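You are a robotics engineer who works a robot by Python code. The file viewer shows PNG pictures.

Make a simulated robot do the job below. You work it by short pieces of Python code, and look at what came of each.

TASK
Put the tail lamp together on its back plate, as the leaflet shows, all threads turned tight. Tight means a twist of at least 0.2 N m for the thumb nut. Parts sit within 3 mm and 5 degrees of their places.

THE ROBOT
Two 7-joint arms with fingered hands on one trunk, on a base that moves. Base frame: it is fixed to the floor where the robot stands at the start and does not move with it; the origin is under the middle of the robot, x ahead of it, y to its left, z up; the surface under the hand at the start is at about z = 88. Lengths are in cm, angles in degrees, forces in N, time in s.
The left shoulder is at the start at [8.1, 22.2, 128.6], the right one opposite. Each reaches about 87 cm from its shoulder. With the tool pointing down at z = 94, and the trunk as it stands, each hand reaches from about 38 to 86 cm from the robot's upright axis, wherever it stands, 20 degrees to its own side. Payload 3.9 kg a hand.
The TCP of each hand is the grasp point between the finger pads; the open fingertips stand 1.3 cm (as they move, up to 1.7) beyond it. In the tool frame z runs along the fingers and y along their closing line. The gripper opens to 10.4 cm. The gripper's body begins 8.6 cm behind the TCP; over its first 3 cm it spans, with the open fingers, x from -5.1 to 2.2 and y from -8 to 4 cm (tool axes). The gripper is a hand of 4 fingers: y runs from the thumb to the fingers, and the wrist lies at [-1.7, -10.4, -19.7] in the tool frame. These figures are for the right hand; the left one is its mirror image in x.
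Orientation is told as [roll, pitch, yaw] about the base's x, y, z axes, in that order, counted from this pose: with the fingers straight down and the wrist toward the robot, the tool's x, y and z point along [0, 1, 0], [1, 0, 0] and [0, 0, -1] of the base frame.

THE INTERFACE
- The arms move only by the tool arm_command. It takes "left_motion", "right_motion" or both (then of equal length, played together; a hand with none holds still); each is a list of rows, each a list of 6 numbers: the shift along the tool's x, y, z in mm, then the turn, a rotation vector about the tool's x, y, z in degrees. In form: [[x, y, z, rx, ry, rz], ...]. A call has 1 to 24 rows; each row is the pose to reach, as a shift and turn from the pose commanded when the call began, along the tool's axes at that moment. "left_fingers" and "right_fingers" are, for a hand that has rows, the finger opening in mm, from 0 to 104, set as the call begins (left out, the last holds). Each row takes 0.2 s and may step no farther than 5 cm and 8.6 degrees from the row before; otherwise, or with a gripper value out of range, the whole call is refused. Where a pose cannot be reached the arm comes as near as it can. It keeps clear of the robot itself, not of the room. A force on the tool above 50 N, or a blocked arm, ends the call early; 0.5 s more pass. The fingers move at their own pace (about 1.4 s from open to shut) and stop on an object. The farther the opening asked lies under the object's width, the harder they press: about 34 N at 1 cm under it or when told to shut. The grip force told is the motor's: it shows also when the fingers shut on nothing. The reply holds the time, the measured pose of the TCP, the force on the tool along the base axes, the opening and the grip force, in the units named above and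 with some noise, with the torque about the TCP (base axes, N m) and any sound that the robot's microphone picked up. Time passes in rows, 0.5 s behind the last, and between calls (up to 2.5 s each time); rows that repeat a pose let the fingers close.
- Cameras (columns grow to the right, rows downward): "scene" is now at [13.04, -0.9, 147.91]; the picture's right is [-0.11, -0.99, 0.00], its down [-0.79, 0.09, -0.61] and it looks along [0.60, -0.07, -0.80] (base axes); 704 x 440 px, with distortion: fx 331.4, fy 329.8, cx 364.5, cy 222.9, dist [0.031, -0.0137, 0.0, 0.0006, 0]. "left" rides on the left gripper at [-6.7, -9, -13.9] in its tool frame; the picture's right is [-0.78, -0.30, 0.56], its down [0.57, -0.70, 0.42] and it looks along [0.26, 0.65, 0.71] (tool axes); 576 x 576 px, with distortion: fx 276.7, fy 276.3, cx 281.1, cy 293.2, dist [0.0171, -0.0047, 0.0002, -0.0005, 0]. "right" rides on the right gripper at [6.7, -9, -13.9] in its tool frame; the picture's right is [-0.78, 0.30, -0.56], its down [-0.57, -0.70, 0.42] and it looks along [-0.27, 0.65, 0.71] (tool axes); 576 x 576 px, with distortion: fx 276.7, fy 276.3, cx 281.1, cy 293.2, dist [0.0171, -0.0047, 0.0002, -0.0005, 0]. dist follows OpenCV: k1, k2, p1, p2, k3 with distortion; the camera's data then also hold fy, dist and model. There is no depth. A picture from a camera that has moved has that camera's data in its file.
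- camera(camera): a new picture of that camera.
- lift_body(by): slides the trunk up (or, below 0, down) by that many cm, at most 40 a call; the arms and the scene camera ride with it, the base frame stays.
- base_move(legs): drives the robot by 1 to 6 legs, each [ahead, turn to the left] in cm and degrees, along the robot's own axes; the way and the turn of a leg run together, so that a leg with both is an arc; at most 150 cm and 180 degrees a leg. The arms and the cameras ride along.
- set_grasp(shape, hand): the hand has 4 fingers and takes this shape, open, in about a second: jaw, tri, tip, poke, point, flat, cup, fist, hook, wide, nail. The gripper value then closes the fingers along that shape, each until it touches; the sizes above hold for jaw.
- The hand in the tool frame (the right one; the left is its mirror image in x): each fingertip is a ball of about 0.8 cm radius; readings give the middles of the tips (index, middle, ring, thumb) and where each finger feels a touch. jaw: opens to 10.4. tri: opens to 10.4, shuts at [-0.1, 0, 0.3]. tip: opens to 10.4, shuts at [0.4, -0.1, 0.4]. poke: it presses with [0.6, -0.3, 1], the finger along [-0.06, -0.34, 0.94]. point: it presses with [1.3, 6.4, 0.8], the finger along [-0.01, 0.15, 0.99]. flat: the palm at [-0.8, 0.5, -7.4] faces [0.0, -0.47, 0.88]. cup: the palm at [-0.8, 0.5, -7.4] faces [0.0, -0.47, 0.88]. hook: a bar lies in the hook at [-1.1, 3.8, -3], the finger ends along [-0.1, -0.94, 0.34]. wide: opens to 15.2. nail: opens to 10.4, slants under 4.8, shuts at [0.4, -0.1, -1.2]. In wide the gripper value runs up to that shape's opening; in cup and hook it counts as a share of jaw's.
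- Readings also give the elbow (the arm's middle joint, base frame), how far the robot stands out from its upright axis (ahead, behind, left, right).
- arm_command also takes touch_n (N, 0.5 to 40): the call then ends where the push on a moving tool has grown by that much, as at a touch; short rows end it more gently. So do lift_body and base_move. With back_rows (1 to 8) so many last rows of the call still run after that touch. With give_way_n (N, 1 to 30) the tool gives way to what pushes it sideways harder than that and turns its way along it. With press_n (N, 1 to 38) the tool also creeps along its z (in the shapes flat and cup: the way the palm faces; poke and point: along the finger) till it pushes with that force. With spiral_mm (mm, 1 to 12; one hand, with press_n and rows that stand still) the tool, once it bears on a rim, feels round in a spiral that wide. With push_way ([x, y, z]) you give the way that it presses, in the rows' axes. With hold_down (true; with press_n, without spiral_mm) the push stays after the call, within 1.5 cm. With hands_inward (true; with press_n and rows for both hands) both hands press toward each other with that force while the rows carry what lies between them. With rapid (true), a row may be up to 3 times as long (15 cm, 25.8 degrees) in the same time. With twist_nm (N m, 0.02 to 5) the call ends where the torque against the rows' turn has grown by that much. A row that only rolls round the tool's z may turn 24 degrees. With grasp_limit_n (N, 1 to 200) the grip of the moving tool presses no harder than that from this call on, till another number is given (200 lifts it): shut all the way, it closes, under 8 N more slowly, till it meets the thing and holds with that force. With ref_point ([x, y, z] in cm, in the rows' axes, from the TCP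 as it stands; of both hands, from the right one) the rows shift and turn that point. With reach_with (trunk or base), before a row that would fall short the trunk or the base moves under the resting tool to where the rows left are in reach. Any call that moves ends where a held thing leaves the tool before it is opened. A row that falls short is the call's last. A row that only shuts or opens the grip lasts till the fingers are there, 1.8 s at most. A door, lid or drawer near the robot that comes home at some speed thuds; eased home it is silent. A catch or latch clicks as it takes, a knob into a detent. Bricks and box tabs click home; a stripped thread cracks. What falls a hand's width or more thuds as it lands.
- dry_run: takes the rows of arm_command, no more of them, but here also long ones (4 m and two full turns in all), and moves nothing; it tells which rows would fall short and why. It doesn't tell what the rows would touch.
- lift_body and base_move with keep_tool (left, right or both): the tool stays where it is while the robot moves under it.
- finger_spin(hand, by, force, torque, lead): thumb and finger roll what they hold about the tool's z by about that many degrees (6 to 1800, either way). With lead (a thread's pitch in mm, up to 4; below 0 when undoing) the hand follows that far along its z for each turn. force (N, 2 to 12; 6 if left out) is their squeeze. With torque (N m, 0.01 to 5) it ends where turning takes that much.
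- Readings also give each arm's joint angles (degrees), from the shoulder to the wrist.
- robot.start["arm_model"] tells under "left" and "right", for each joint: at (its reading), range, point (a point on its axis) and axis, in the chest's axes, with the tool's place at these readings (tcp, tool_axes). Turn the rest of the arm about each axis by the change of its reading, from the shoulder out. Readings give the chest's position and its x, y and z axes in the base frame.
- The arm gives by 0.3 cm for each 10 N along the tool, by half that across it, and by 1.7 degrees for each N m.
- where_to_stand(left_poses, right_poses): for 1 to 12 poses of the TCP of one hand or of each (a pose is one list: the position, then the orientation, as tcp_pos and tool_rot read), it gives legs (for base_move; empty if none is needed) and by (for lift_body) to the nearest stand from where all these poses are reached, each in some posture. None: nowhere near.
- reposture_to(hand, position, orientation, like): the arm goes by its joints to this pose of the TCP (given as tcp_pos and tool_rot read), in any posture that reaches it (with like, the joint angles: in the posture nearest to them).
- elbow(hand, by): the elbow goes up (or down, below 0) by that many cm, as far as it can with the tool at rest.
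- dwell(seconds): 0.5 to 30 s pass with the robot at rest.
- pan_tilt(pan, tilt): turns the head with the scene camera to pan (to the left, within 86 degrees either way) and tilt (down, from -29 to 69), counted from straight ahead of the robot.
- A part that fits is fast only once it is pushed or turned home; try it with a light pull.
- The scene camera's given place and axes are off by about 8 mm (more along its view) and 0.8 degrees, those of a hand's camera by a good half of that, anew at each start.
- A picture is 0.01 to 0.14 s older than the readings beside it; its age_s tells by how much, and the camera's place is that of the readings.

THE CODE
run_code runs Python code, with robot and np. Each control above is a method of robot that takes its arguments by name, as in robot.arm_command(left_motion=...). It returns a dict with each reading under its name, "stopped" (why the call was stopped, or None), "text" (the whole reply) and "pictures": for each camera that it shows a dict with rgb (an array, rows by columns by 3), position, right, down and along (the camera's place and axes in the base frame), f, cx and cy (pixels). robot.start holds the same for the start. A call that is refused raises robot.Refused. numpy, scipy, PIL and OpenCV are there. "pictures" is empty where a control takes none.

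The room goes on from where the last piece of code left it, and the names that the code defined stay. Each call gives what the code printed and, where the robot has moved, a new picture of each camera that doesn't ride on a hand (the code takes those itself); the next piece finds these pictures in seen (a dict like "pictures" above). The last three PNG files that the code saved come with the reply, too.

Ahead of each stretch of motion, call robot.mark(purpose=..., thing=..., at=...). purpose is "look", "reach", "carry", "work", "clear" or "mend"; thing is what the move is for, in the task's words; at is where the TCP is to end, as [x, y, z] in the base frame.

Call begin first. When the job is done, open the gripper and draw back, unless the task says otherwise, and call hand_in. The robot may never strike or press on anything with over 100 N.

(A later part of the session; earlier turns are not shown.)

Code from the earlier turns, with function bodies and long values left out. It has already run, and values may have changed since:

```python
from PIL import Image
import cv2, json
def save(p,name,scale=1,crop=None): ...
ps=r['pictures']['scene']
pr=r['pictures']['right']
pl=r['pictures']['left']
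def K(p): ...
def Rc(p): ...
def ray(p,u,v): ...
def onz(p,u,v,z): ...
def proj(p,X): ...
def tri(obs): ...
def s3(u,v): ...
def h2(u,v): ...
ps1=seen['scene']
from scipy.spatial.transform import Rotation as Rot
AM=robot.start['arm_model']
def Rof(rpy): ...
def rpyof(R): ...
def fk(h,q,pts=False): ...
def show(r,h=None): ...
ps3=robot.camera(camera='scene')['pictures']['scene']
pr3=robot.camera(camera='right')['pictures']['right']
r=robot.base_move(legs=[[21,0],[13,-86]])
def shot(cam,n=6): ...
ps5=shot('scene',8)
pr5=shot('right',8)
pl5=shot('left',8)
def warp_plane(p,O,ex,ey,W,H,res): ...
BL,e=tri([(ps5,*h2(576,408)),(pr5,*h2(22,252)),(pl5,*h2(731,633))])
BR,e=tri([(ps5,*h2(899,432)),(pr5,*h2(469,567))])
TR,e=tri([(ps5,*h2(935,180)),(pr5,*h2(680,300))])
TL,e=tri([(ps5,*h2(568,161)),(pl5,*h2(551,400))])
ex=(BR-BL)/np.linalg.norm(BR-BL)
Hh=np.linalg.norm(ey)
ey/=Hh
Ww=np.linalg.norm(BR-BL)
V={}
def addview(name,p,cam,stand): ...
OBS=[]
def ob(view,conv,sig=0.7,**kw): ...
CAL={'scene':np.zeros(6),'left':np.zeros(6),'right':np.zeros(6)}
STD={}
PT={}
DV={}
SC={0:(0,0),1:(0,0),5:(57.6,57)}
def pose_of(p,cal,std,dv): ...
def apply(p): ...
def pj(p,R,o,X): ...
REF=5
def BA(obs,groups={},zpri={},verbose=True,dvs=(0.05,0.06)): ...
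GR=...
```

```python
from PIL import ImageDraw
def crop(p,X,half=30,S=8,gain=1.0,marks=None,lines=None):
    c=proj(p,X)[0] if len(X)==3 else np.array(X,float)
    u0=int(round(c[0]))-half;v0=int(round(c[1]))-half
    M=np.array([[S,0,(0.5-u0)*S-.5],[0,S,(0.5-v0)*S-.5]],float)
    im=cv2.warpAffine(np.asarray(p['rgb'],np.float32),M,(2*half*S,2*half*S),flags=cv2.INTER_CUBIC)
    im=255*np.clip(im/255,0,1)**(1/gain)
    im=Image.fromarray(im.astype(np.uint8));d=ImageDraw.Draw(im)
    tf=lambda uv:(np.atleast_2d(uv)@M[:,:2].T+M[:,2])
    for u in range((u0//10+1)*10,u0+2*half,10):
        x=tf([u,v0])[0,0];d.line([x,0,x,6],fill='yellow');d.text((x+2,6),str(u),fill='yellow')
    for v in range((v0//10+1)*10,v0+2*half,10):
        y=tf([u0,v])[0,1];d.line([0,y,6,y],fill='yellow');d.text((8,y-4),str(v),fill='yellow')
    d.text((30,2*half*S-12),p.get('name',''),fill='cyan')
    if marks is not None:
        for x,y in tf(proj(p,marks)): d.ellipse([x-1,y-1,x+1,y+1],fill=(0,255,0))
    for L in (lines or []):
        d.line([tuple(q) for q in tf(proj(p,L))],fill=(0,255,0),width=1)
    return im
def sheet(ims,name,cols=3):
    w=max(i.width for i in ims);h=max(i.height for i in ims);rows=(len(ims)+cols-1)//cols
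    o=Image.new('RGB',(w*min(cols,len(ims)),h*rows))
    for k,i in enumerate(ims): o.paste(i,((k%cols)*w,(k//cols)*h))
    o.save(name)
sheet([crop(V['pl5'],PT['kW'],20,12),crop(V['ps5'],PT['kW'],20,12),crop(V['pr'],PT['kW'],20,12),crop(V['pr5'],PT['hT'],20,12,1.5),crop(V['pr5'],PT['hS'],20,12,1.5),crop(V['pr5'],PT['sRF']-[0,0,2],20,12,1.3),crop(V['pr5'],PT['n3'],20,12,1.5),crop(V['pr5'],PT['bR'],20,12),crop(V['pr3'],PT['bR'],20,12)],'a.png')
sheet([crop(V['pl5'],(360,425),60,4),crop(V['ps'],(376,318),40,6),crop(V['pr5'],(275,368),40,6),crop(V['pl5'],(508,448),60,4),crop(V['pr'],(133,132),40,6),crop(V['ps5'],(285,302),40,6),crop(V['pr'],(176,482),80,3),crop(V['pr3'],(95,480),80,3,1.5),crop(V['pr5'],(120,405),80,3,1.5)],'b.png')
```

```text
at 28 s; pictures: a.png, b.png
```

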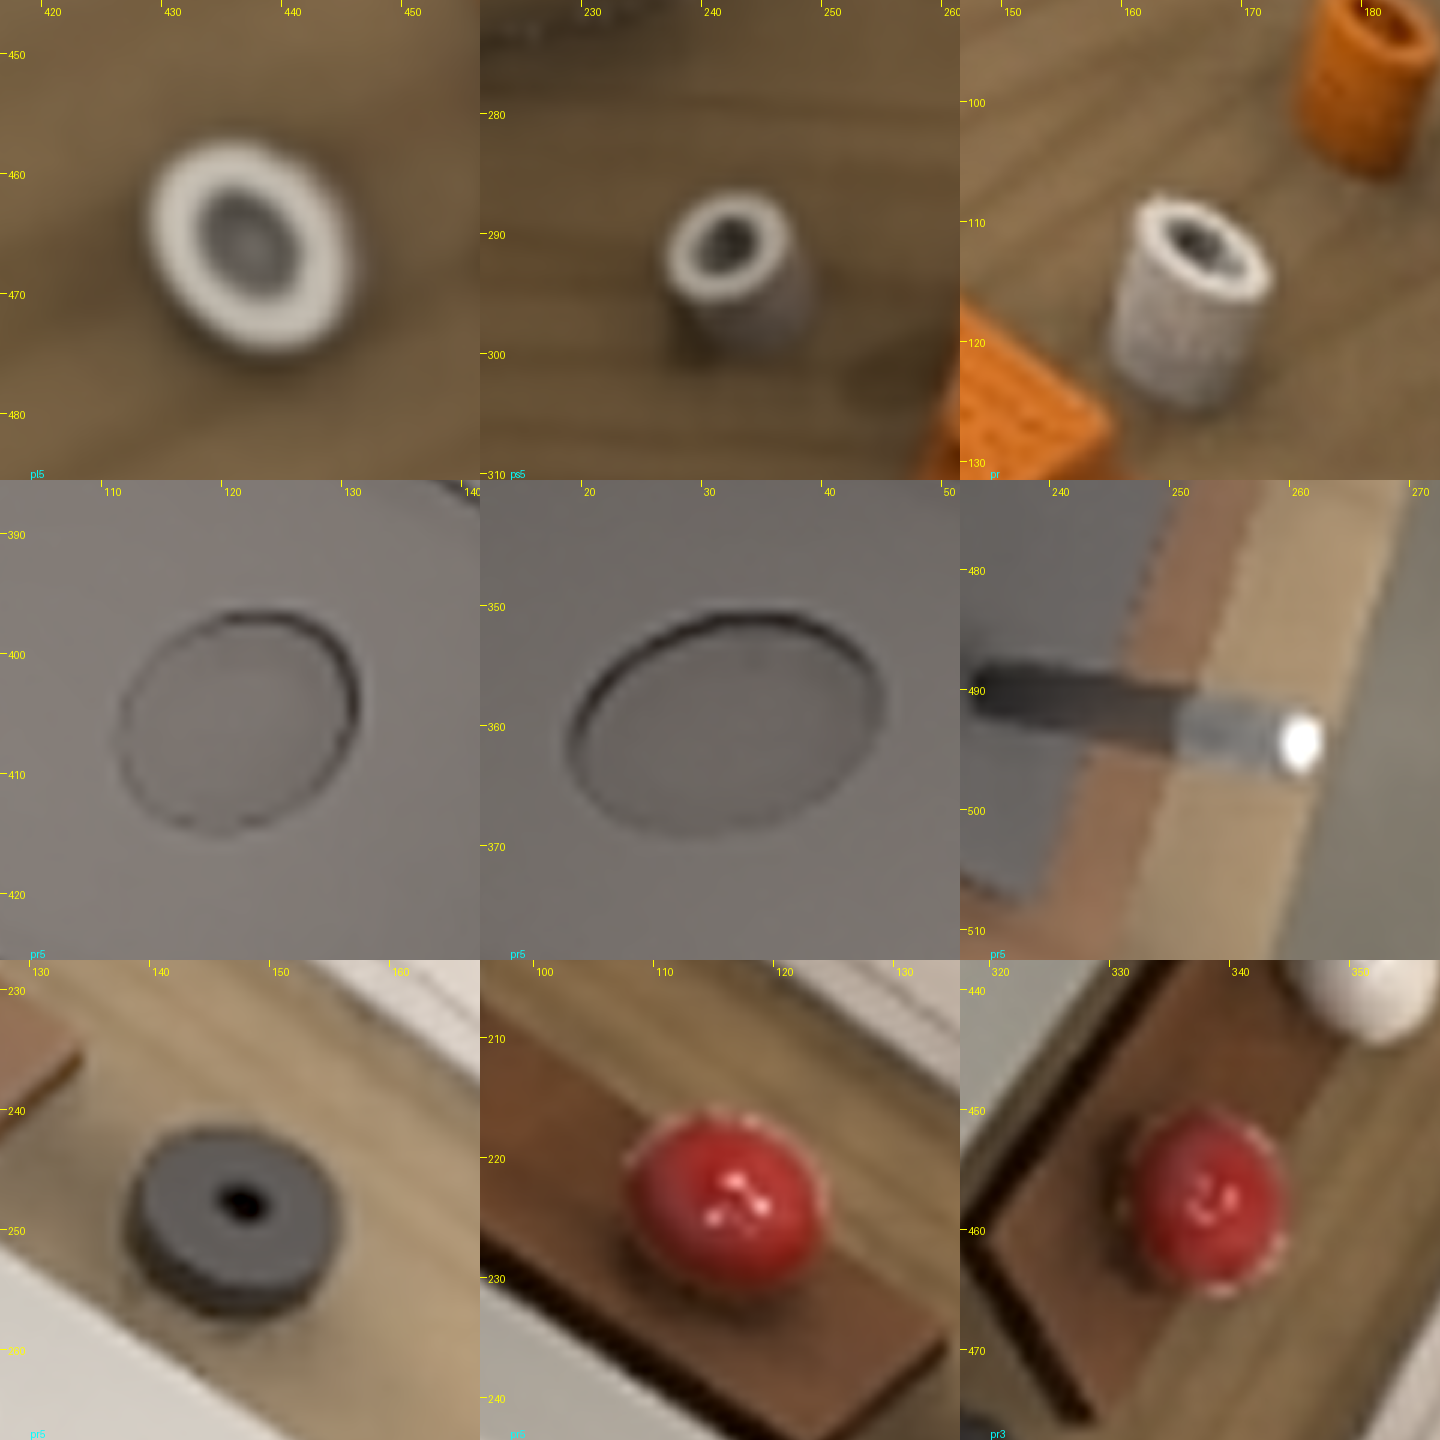

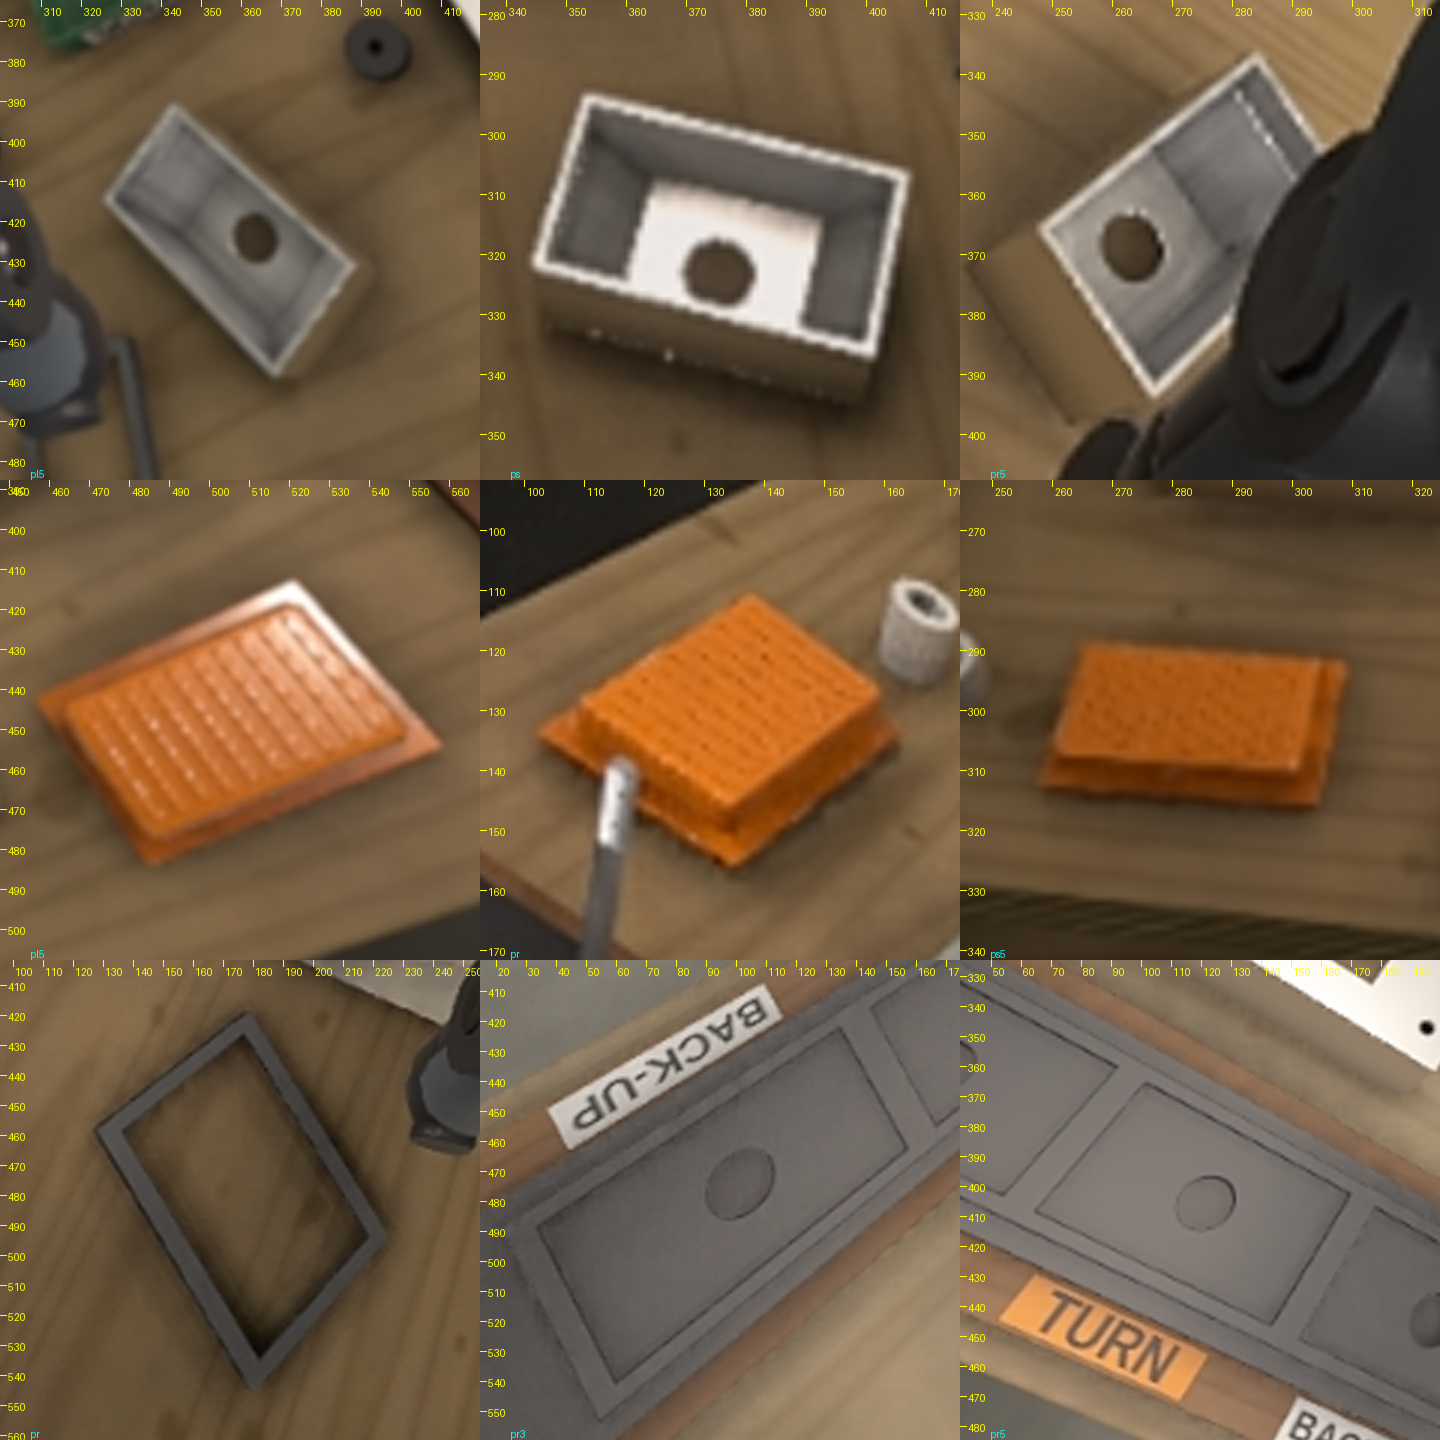

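```python
TH=3.7
def axes(th): 
    a=np.radians(th);return np.array([np.cos(a),np.sin(a),0]),np.array([-np.sin(a),np.cos(a),0])
def top(p,C,W,H,res=40,th=None,gain=1.0,grid=1,lines=None):
    # picture as seen from the robot: right=-u, down=+w ; ticks give offsets from C along u,w
    U,Wv=axes(TH if th is None else th);C=np.array(C,float)
    a=warp_plane(p,C+U*W/2-Wv*H/2,-U,Wv,W,H,res)
    im=Image.fromarray((255*(a/255)**(1/gain)).astype(np.uint8));d=ImageDraw.Draw(im)
    for k in np.arange(-int(W/2/grid),int(W/2/grid)+1)*grid:
        x=(W/2-k)*res;d.line([x,0,x,6],fill='yellow');d.text((x+2,5),'%g'%k,fill='yellow')
        for j in np.arange(-int(H/2/grid),int(H/2/grid)+1)*grid:
            y=(H/2+j)*res;d.point([(x,y),(x-1,y),(x,y-1),(x-1,y-1)],fill='cyan')
    for j in np.arange(-int(H/2/grid),int(H/2/grid)+1)*grid:
        y=(H/2+j)*res;d.line([0,y,6,y],fill='yellow');d.text((8,y-4),'%g'%j,fill='yellow')
    for L in (lines or []):
        L=np.array(L)-C;d.line([((W/2-q@U)*res,(H/2+q@Wv)*res) for q in L],fill=(0,255,0))
    d.text((30,im.height-12),p.get('name',''),fill='cyan')
    return im
C=PT['hT']
sheet([top(V[v],C,46,13,34,gain=1.4) for v in ('pr5','pr3','ps5')],'a.png',1)
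sheet([top(V[v],[85,5,89],120,64,13,grid=5) for v in ('ps5','pl5')],'b.png',1)
sheet([top(V['pl5'],PT['kW'],4,4,100,grid=.5),top(V['pr5'],PT['n3'],4,4,100,grid=.5),top(V['pl5'],PT['n4'],4,4,100,grid=.5),top(V['pl5'],[81.5,14,88.2],12,12,33.3),top(V['pl5'],[100,2,91.6],12,12,33.3),top(V['ps'],[35,-5,91.6],12,12,33.3),top(V['pr'],[41,-20,88.3],12,12,33.3),top(V['pl5'],[108,12,88.3],12,12,33.3),top(V['pr5'],PT['bR'],4,4,100,grid=.5)],'c.png',3)
```

```text
at 28 s; pictures: a.png, b.png, c.png
```

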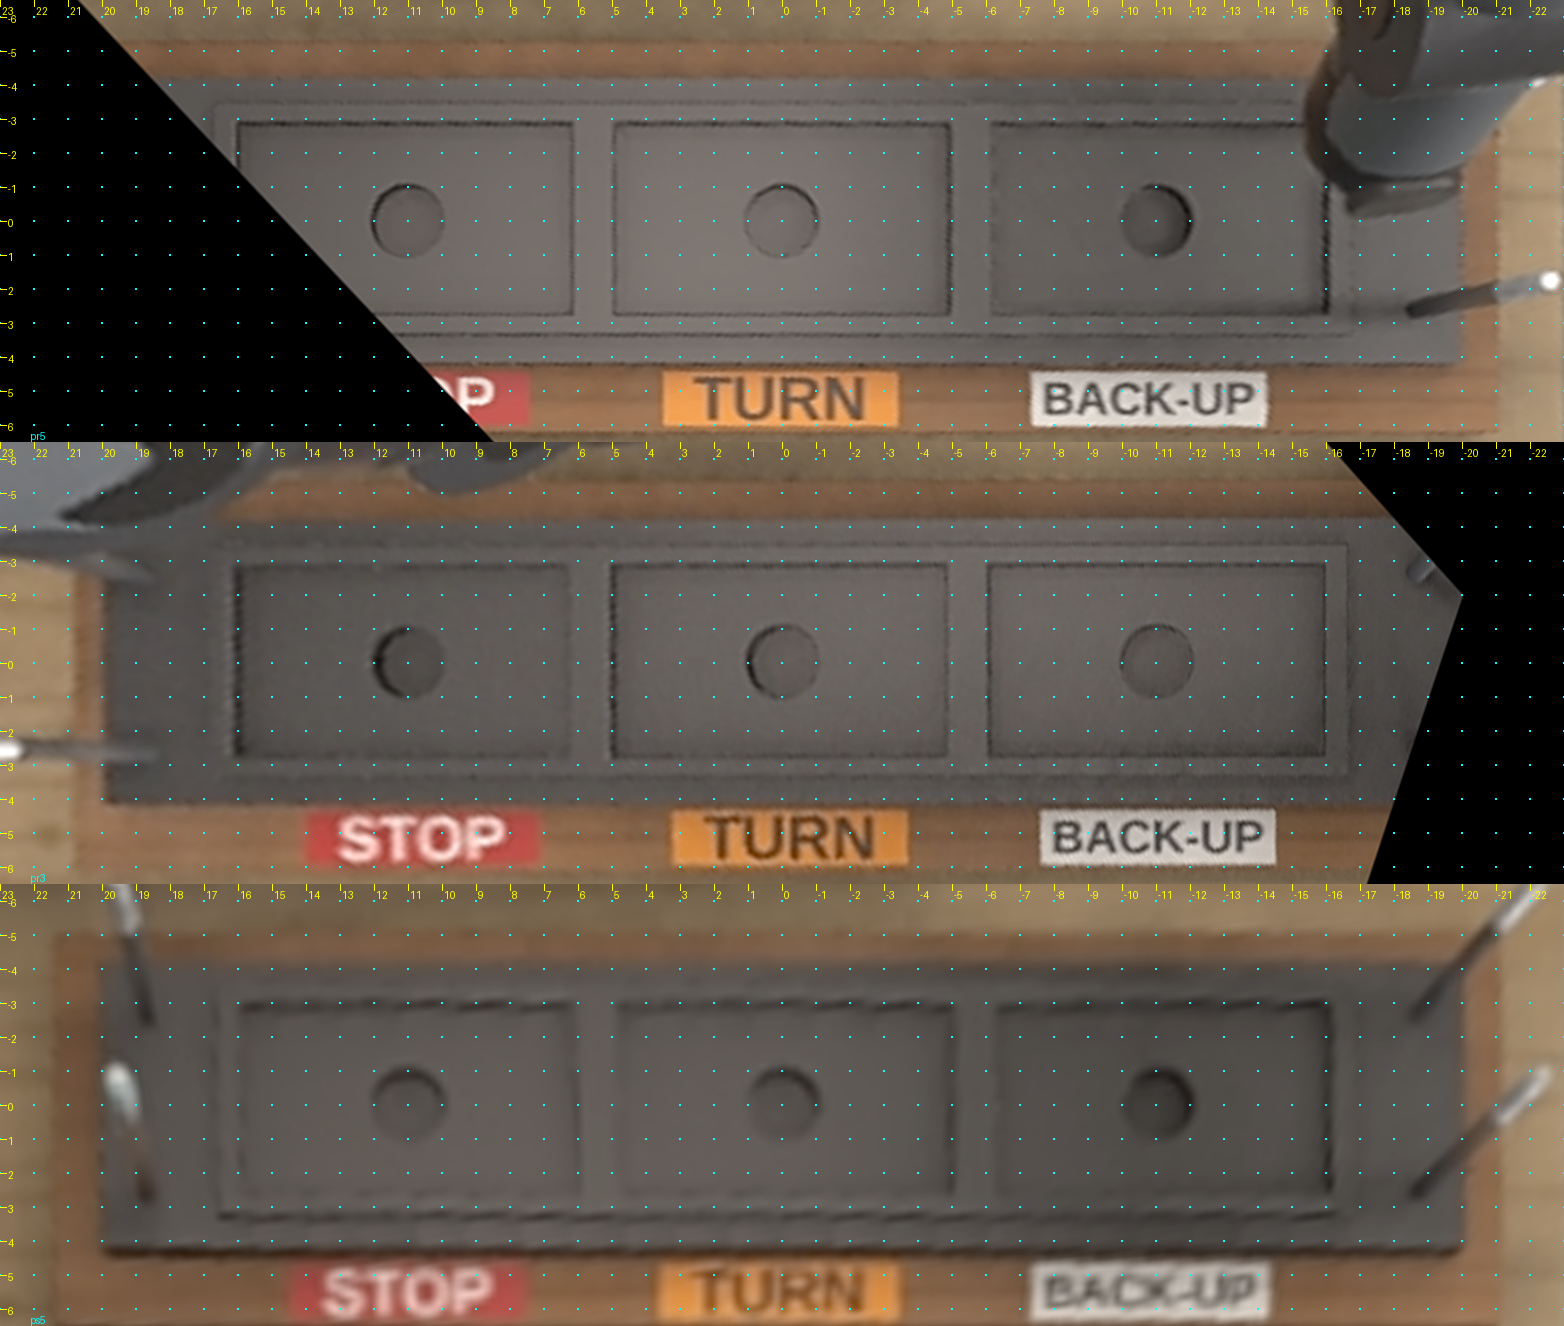

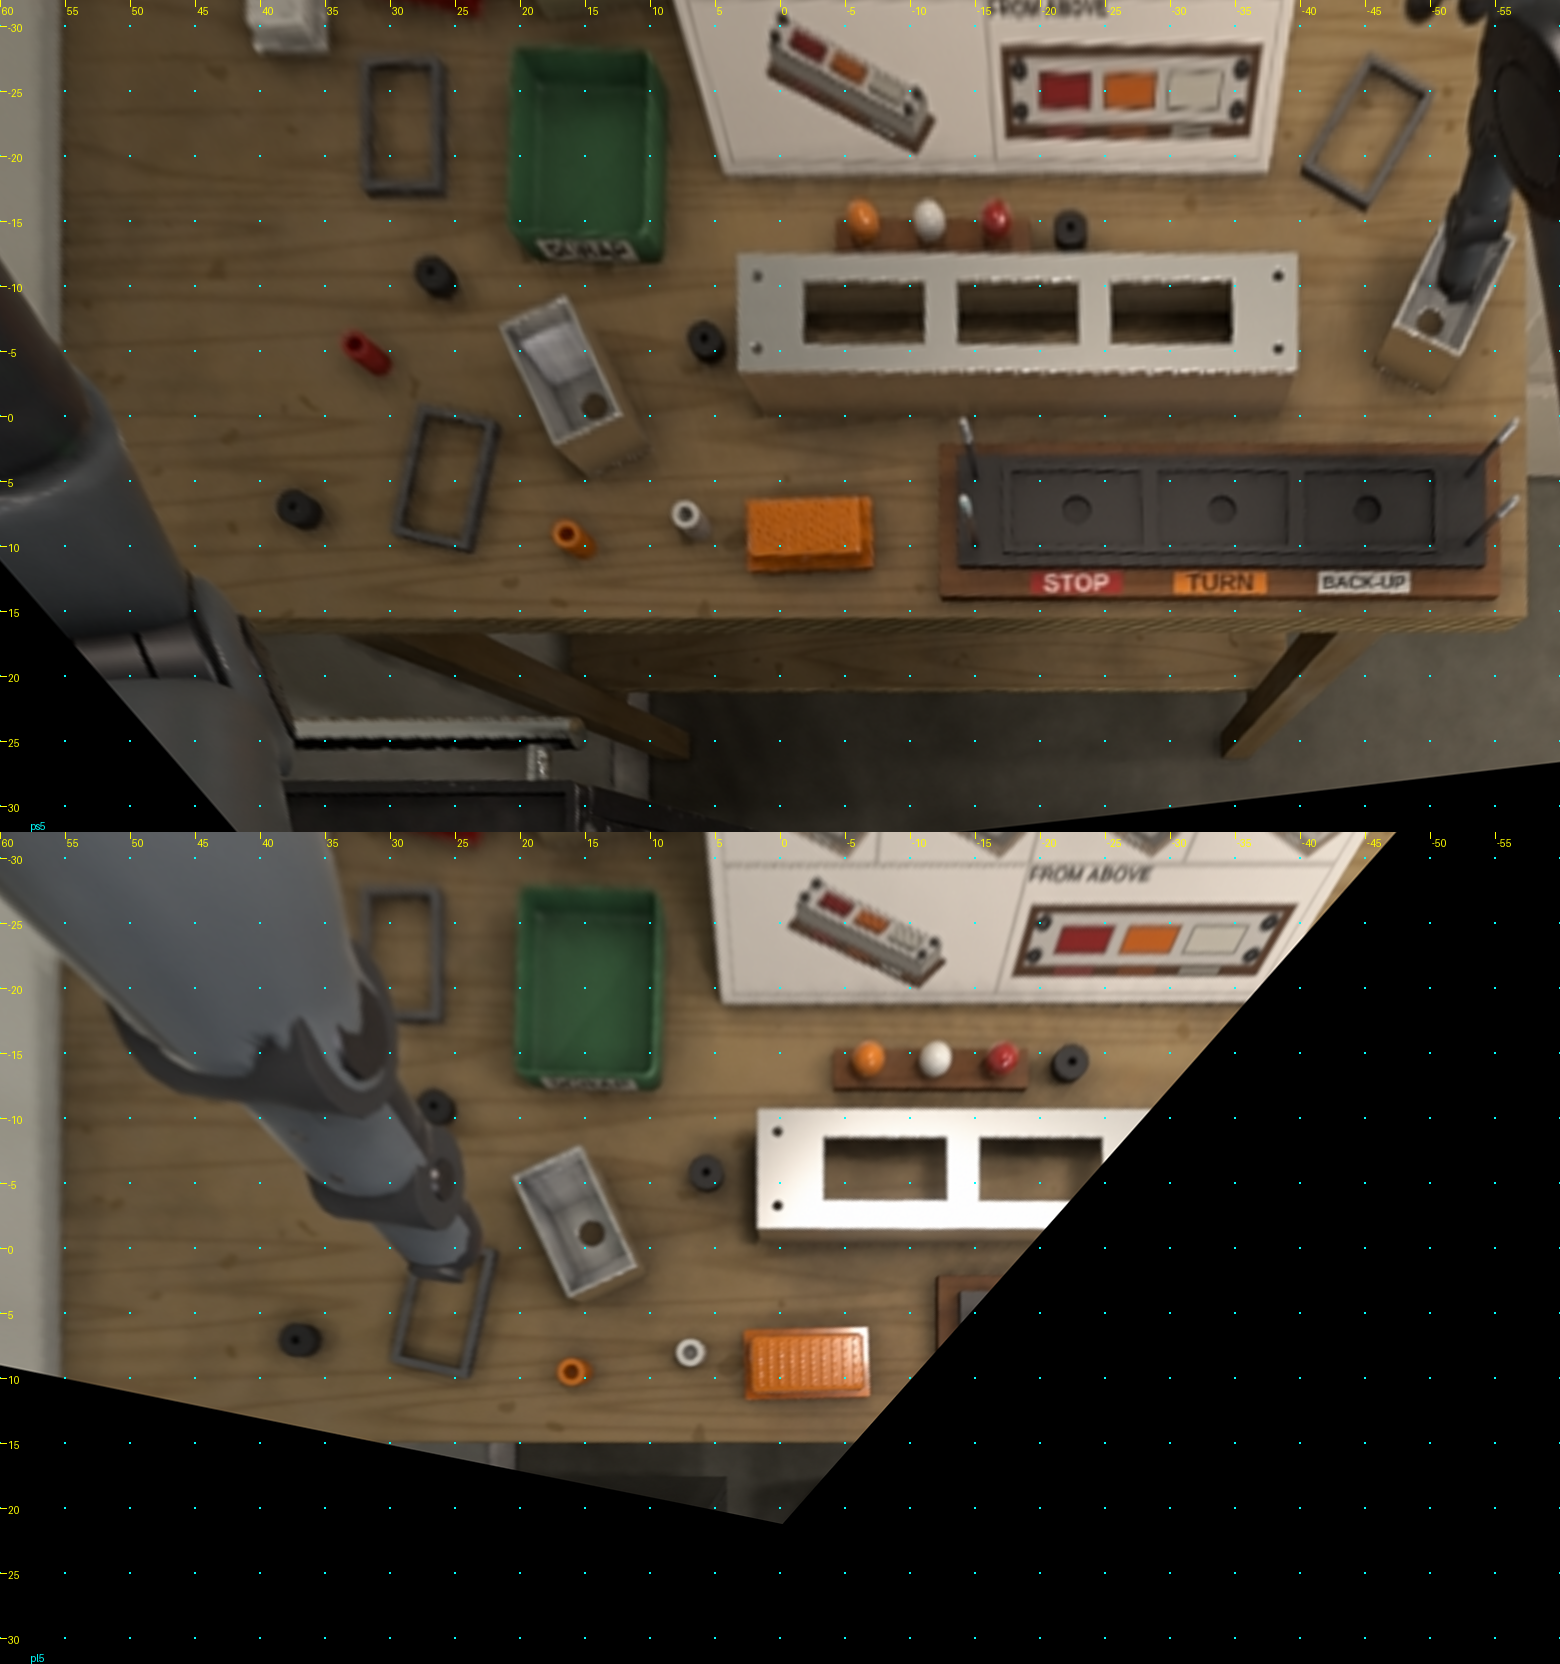

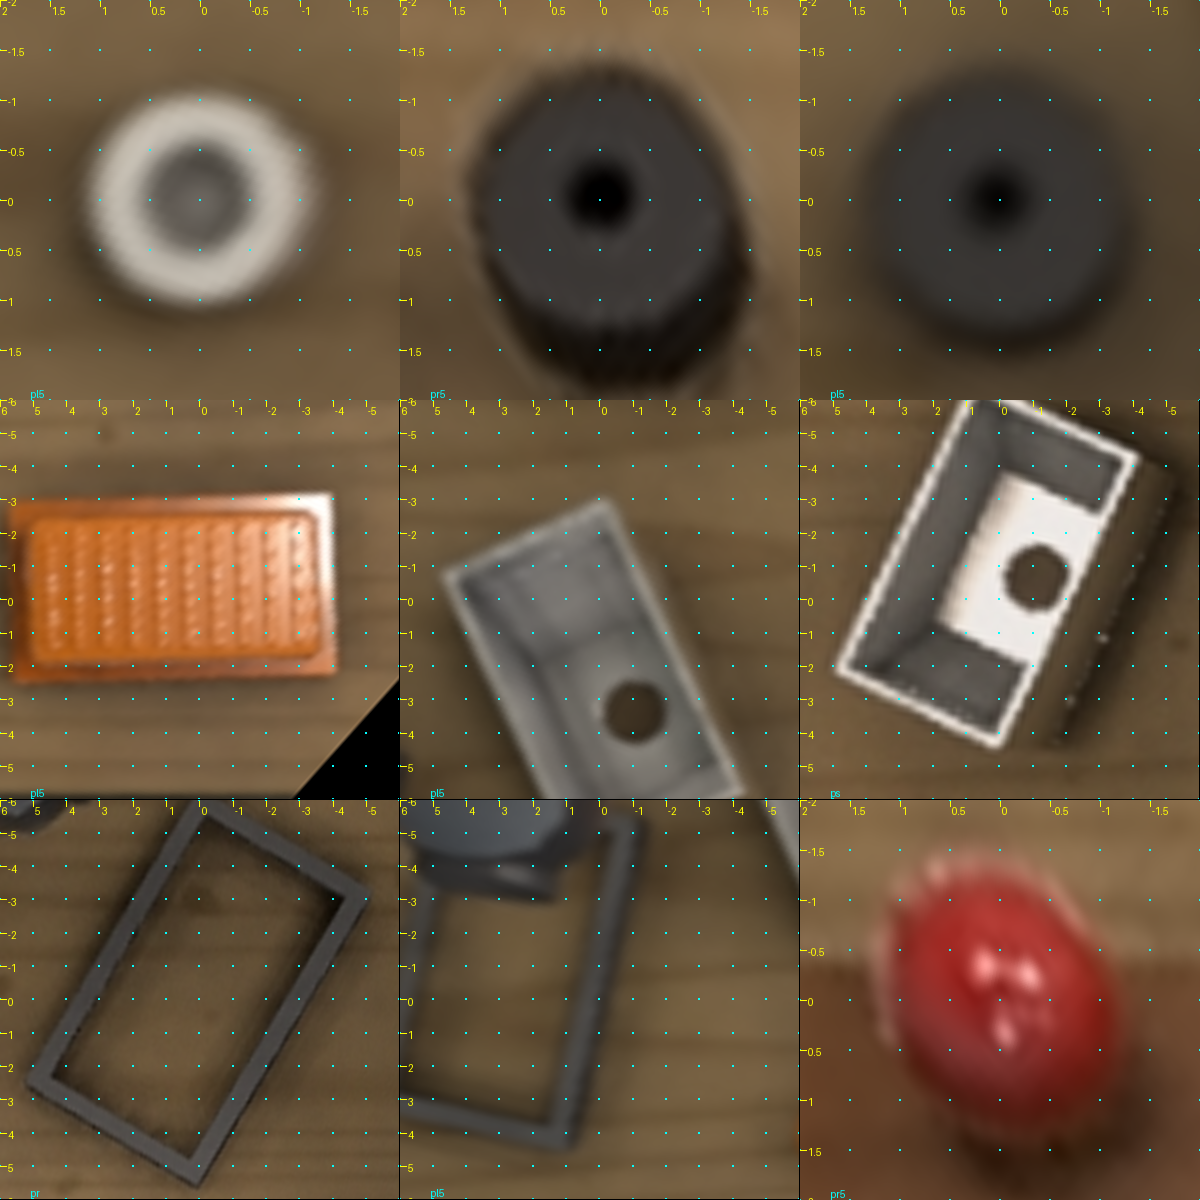

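```python
def rect(c,L,W,th,z=None):
    U,Wv=axes(th);c=np.array([c[0],c[1],c[2] if z is None else z],float)
    return np.array([c+a*U*L/2+b*Wv*W/2 for a,b in [(1,1),(1,-1),(-1,-1),(-1,1),(1,1)]])
def circ(c,r,n=33):
    a=np.linspace(0,2*np.pi,n);return np.array(c)+np.stack([r*np.cos(a),r*np.sin(a),0*a],1)
print('reflB',tri([(V['pl5'],343.3,390.5),(V['ps5'],*h2(460,455)),(V['pr'],*h2(498,256))]),tri([(V['pl5'],*h2(739,918)),(V['ps5'],*h2(415,533)),(V['pr'],*h2(416,208))]))
print('reflA',tri([(V['ps'],353,293),(V['pr5'],247.7,366)]),tri([(V['ps'],407.3,306.3),(V['pr5'],284,336.3)]),tri([(V['ps'],344.3,322),(V['pr5'],267,393.5)]))
print('lens top',tri([(V['pr'],137.7,110.3),(V['ps5'],259.5,307)]),tri([(V['pr'],134,146.5),(V['ps5'],304.5,291.5)]))
print('lens fl',tri([(V['pr'],135,156),(V['ps5'],309.3,292),(V['pl5'],521,412.5)]),tri([(V['pr'],102,134),(V['ps5'],304.5,316),(V['pl5'],558,454)]))
sheet([top(V[v],[113,-23,88.2],40,24,38,grid=2,gain=1.3) for v in ('ps5','pl')],'a.png',1)
sheet([crop(V['ps5'],(228,165),60,8,1.3)],'b.png')
```

```text
reflB (array([98.68,  0.42, 94.75]), [array([2.1, 2. ]), array([-1. , -2.2]), array([-0.3,  1.3])]) (array([99.83, 10.13, 92.23]), [array([-0.6, -0.2]), array([ 0.3, -0.1]), array([-0.5, -0.1])])
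reflA (array([39.46, -2.49, 92.34]), [array([-0.2,  0.2]), array([ 0. , -0.3])]) (array([ 35.93, -11.49,  92.22]), [array([-0.2,  0.2]), array([ 0. , -0.3])]) (array([34.49, -0.59, 92.33]), [array([ 0.1, -0.1]), array([-0. ,  0.2])])
lens top (array([86.38, 16.19, 89.72]), [array([ 0.3, -0.1]), array([0.1, 0.2])]) (array([78.32, 11.26, 89.67]), [array([ 0.7, -0.2]), array([0.3, 0.4])])
lens fl (array([77.77, 10.58, 88.49]), [array([0.1, 0.1]), array([-0.3,  0.1]), array([ 0.4, -0.3])]) (array([77.24, 15.94, 88.4 ]), [array([0.1, 0.2]), array([-0.4, -0. ]), array([ 0.6, -0.1])])
at 28 s; pictures: a.png, b.png
```

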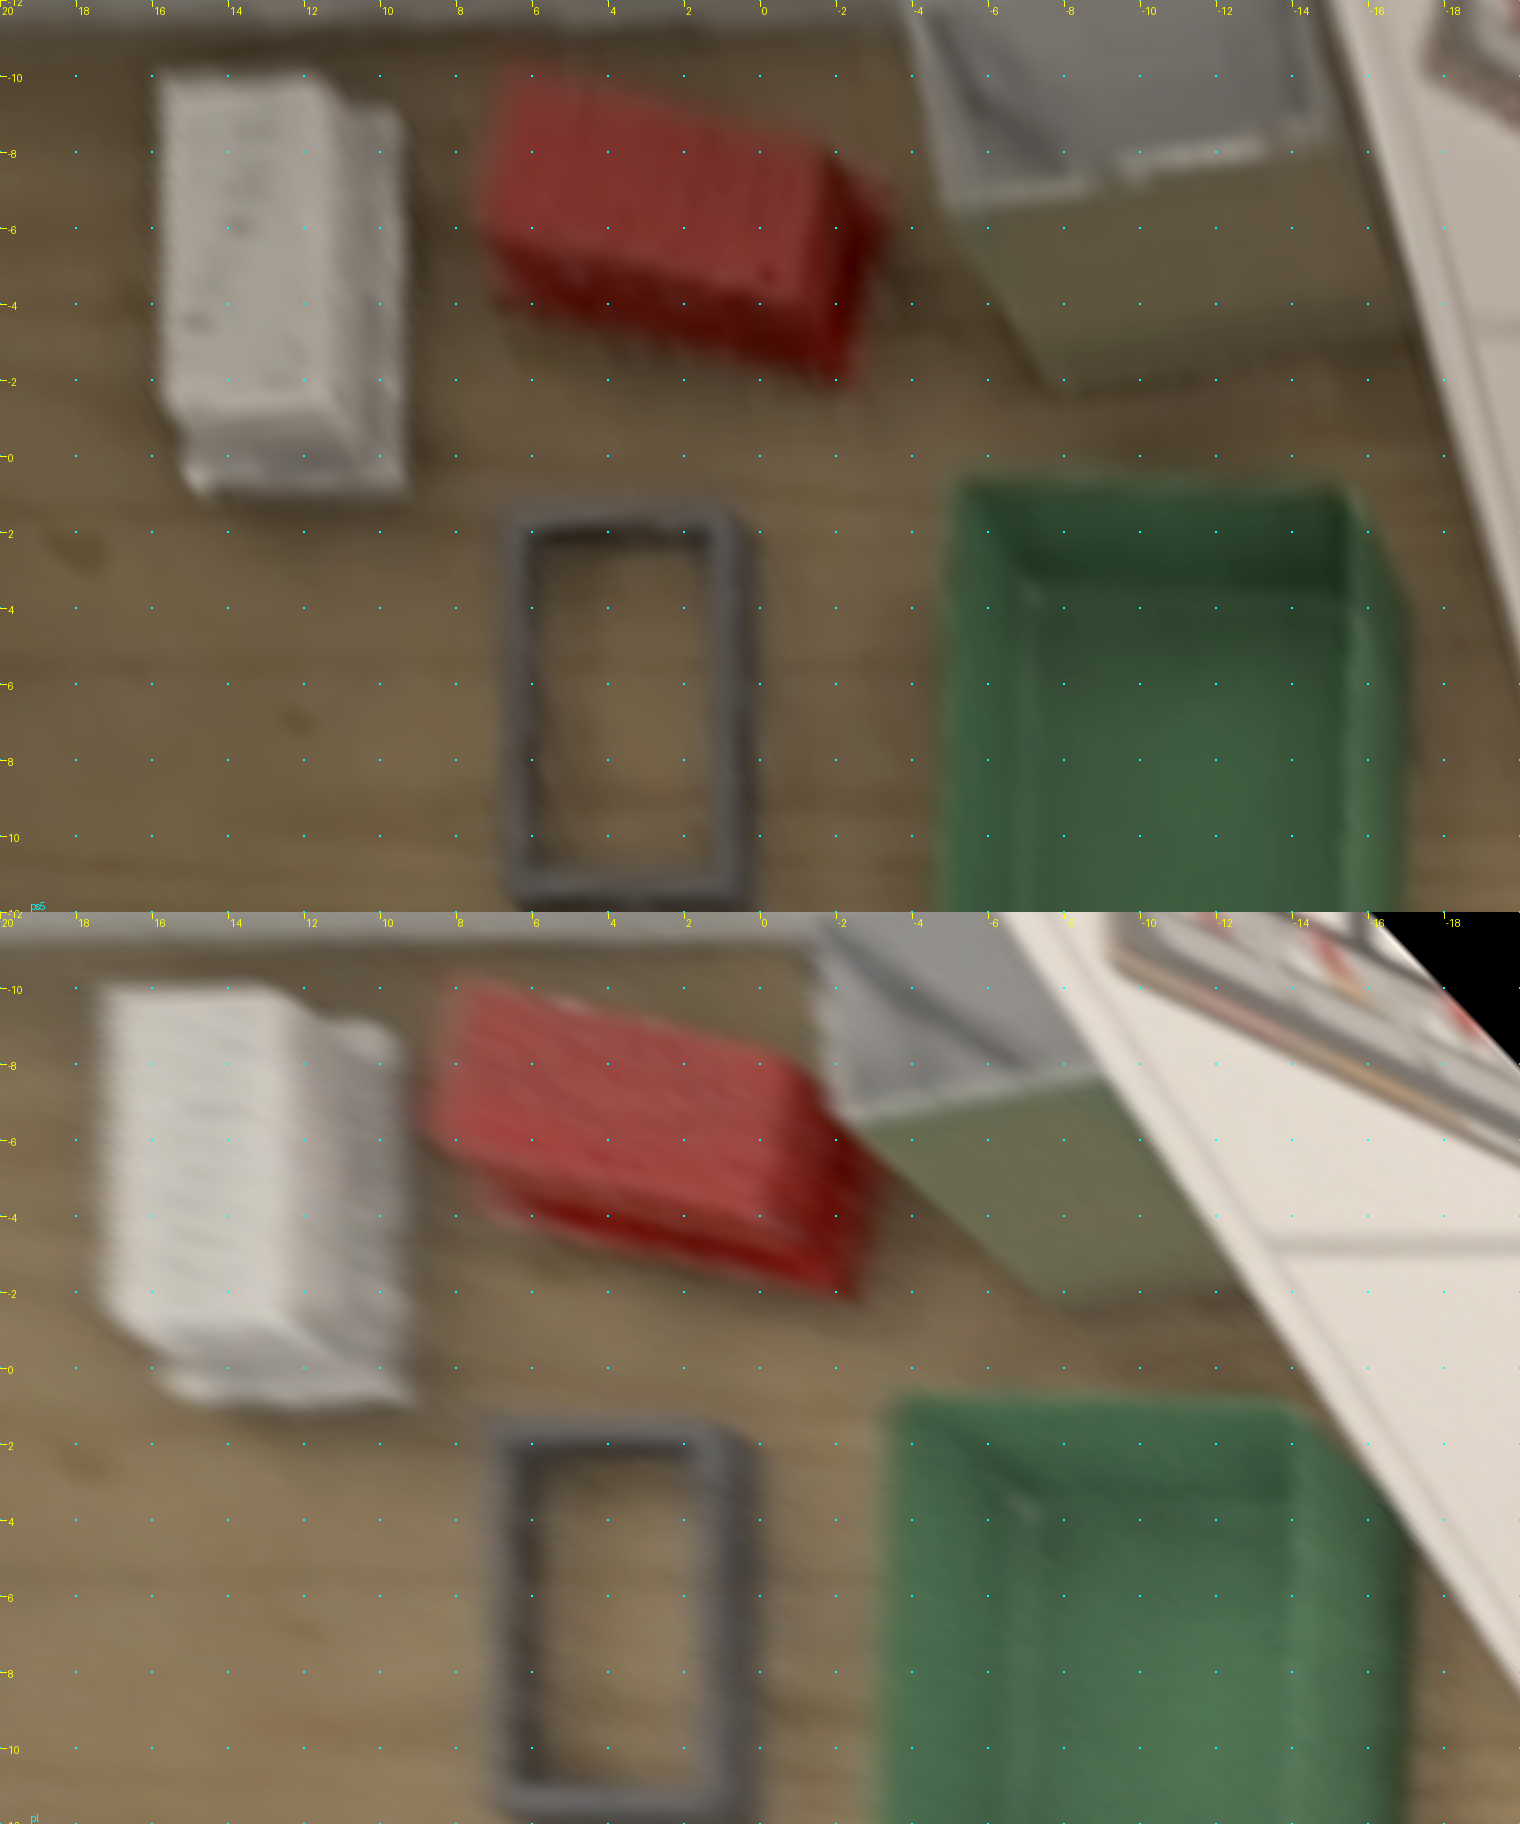

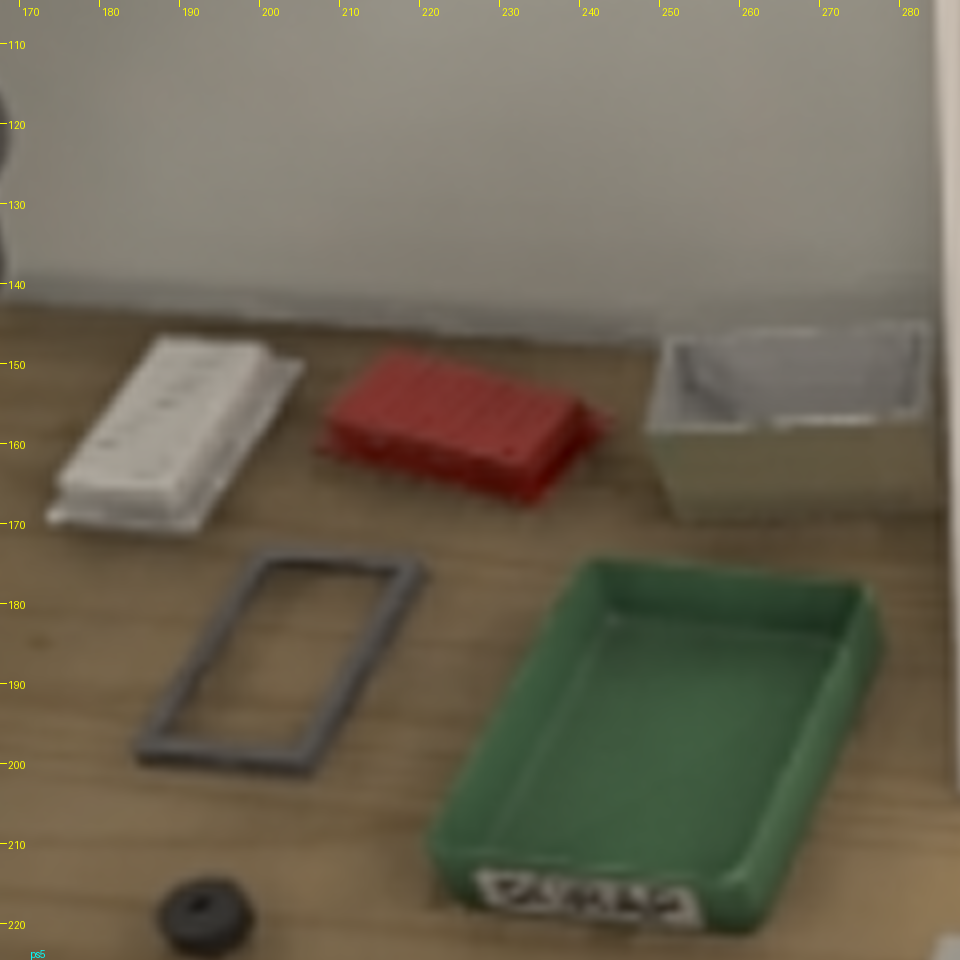

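```python
def rv(a,ang):
    Kx=np.array([[0,-a[2],a[1]],[a[2],0,-a[0]],[-a[1],a[0],0]]);return np.eye(3)+np.sin(ang)*Kx+(1-np.cos(ang))*Kx@Kx
AX={h:np.array([np.array(a)/np.linalg.norm(a) for a in AM[h]['axis']]) for h in AM}
def fkj(h,q):
    m=AM[h];R=np.eye(3);t=np.zeros(3);P=[];A=[]
    for i in range(7):
        a=AX[h][i];p=np.array(m['point'][i]);P.append(R@p+t);A.append(R@a)
        Ri=rv(a,np.radians(q[i]-m['at'][i]));t=R@(p-Ri@p)+t;R=R@Ri
    X=R@np.array(m['tcp'])+t;RR=R@np.array(m['tool_axes']).T;P=np.array(P);A=np.array(A)
    return X,RR,P,A
def ik(h,X,R,stand,q0=None,tries=6,mg=3):
    x,y,hd,z=stand;Rb=rv([0,0,1],np.radians(hd));Xc=Rb.T@(np.array(X)-[x,y,z]);Rc_=Rb.T@R
    lo,hi=np.array(AM[h]['range']).T;rng=np.random.default_rng(0);best=None
    for t in range(tries):
        q=np.array(AM[h]['at'] if q0 is None else q0,float)
        if t: q=np.clip(q+rng.normal(0,35,7),lo+mg,hi-mg)
        for it in range(80):
            Xq,Rq,P,A=fkj(h,q);e=np.r_[Xc-Xq,20*Rot.from_matrix(Rc_@Rq.T).as_rotvec()]
            if np.linalg.norm(e)<0.02:break
            J=np.vstack([np.cross(A,Xq-P).T,20*A.T])
            for k in range(2):
                dq=J.T@np.linalg.solve(J@J.T+2*np.eye(6),e)
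                J[:,((q<=lo+mg)&(dq<0))|((q>=hi-mg)&(dq>0))]=0
            q=np.clip(q+np.degrees(dq*min(1,.3/np.abs(dq).max())),lo+mg,hi-mg)
        er=np.linalg.norm(e)
        if best is None or er<best[0]: best=(er,q,P@Rb.T+[x,y,z])
        if er<0.05:break
    return best
def Rt(yaw,pitch=0,roll=0):
    # pitch>0: fingers lean forward (wrist back and lower); roll>0: wrist leans to tool +x
    return Rof([0,0,yaw])@rv([1,0,0],np.radians(-pitch))@rv([0,1,0],np.radians(-roll))
print(Rt(-86,20,0)@[0,-10.4,-19.7],Rt(-86,0,20)@[0,-10.4,-19.7])
poses={'reflC':('left',[102.6,-28.6,91],(-76.7,0,0)),'reflC20':('left',[102.6,-28.6,91],(-76.7,20,10)),'red':('left',[115.3,-28.3,89.3],(-98.3,0,0)),'red20':('left',[115.3,-28.3,89.3],(-98.3,20,0)),'red20r':('left',[115.3,-28.3,89.3],(-98.3,20,-15)),
'whiteL':('left',[125.4,-26.3,89.3],(-86.3,20,-15)),'whiteX':('left',[125.4,-26.3,89.3],(3.7,15,25)),'gaskC':('left',[116,-16.1,88.5],(3.7,0,0)),'gaskCL':('left',[116,-16.1,88.5],(-86.3,0,0)),
'STOP':('left',[61.8,11.2,92],(-86.3,0,0)),'STOPhi':('left',[61.8,11.2,100],(-86.3,0,0)),'STOP20':('left',[61.8,11.2,100],(-86.3,20,0)),'BACK':('left',[39.8,9.7,95],(-86.3,0,0)),'STOPu':('left',[61.8,11.2,98],(-176.3,0,0)),'BACKu':('left',[39.8,9.7,95],(-176.3,0,0)),'rBACK':('right',[39.8,9.7,95],(-86.3,0,0))}
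for stand in [(57.6,57,-85.4,134),(58.6,45,-85.4,134),(58.6,45,-85.4,120),(59,40,-85.4,134),(59,40,-85.4,120)]:
    print(stand,{k:round(ik(h,X,Rt(*a),stand,tries=2)[0],1).item() for k,(h,X,a) in poses.items()})
```

```text
[-1.15 16.47 14.95] [ 6.   10.84 18.51]
(57.6, 57, -85.4, 134) {'reflC': 12.1, 'reflC20': 8.3, 'red': 20.4, 'red20': 13.4, 'red20r': 12.0, 'whiteL': 14.6, 'whiteX': 19.5, 'gaskC': 8.6, 'gaskCL': 8.9, 'STOP': 0.0, 'STOPhi': 0.0, 'STOP20': 0.0, 'BACK': 0.0, 'STOPu': 0.0, 'BACKu': 0.0, 'rBACK': 0.0}
(58.6, 45, -85.4, 134) {'reflC': 0.1, 'reflC20': 0.0, 'red': 8.8, 'red20': 7.7, 'red20r': 3.0, 'whiteL': 5.2, 'whiteX': 5.7, 'gaskC': 0.0, 'gaskCL': 0.0, 'STOP': 0.0, 'STOPhi': 0.0, 'STOP20': 0.0, 'BACK': 0.0, 'STOPu': 0.0, 'BACKu': 0.0, 'rBACK': 0.0}
(58.6, 45, -85.4, 120) {'reflC': 0.0, 'reflC20': 0.0, 'red': 4.1, 'red20': 0.7, 'red20r': 0.0, 'whiteL': 0.3, 'whiteX': 0.6, 'gaskC': 0.0, 'gaskCL': 0.0, 'STOP': 0.0, 'STOPhi': 5.0, 'STOP20': 0.0, 'BACK': 0.0, 'STOPu': 3.3, 'BACKu': 0.0, 'rBACK': 6.0}
(59, 40, -85.4, 134) {'reflC': 0.0, 'reflC20': 0.0, 'red': 4.0, 'red20': 2.5, 'red20r': 0.0, 'whiteL': 1.6, 'whiteX': 2.3, 'gaskC': 0.0, 'gaskCL': 0.0, 'STOP': 0.0, 'STOPhi': 0.0, 'STOP20': 0.0, 'BACK': 0.0, 'STOPu': 0.0, 'BACKu': 0.0, 'rBACK': 3.4}
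(59, 40, -85.4, 120) {'reflC': 0.0, 'reflC20': 0.0, 'red': 0.0, 'red20': 0.0, 'red20r': 0.0, 'whiteL': 0.0, 'whiteX': 0.0, 'gaskC': 0.0, 'gaskCL': 0.0, 'STOP': 0.0, 'STOPhi': 7.5, 'STOP20': 0.2, 'BACK': 0.0, 'STOPu': 4.3, 'BACKu': 0.0, 'rBACK': 8.9}
at 28 s; pictures: none, as the robot has not moved
```

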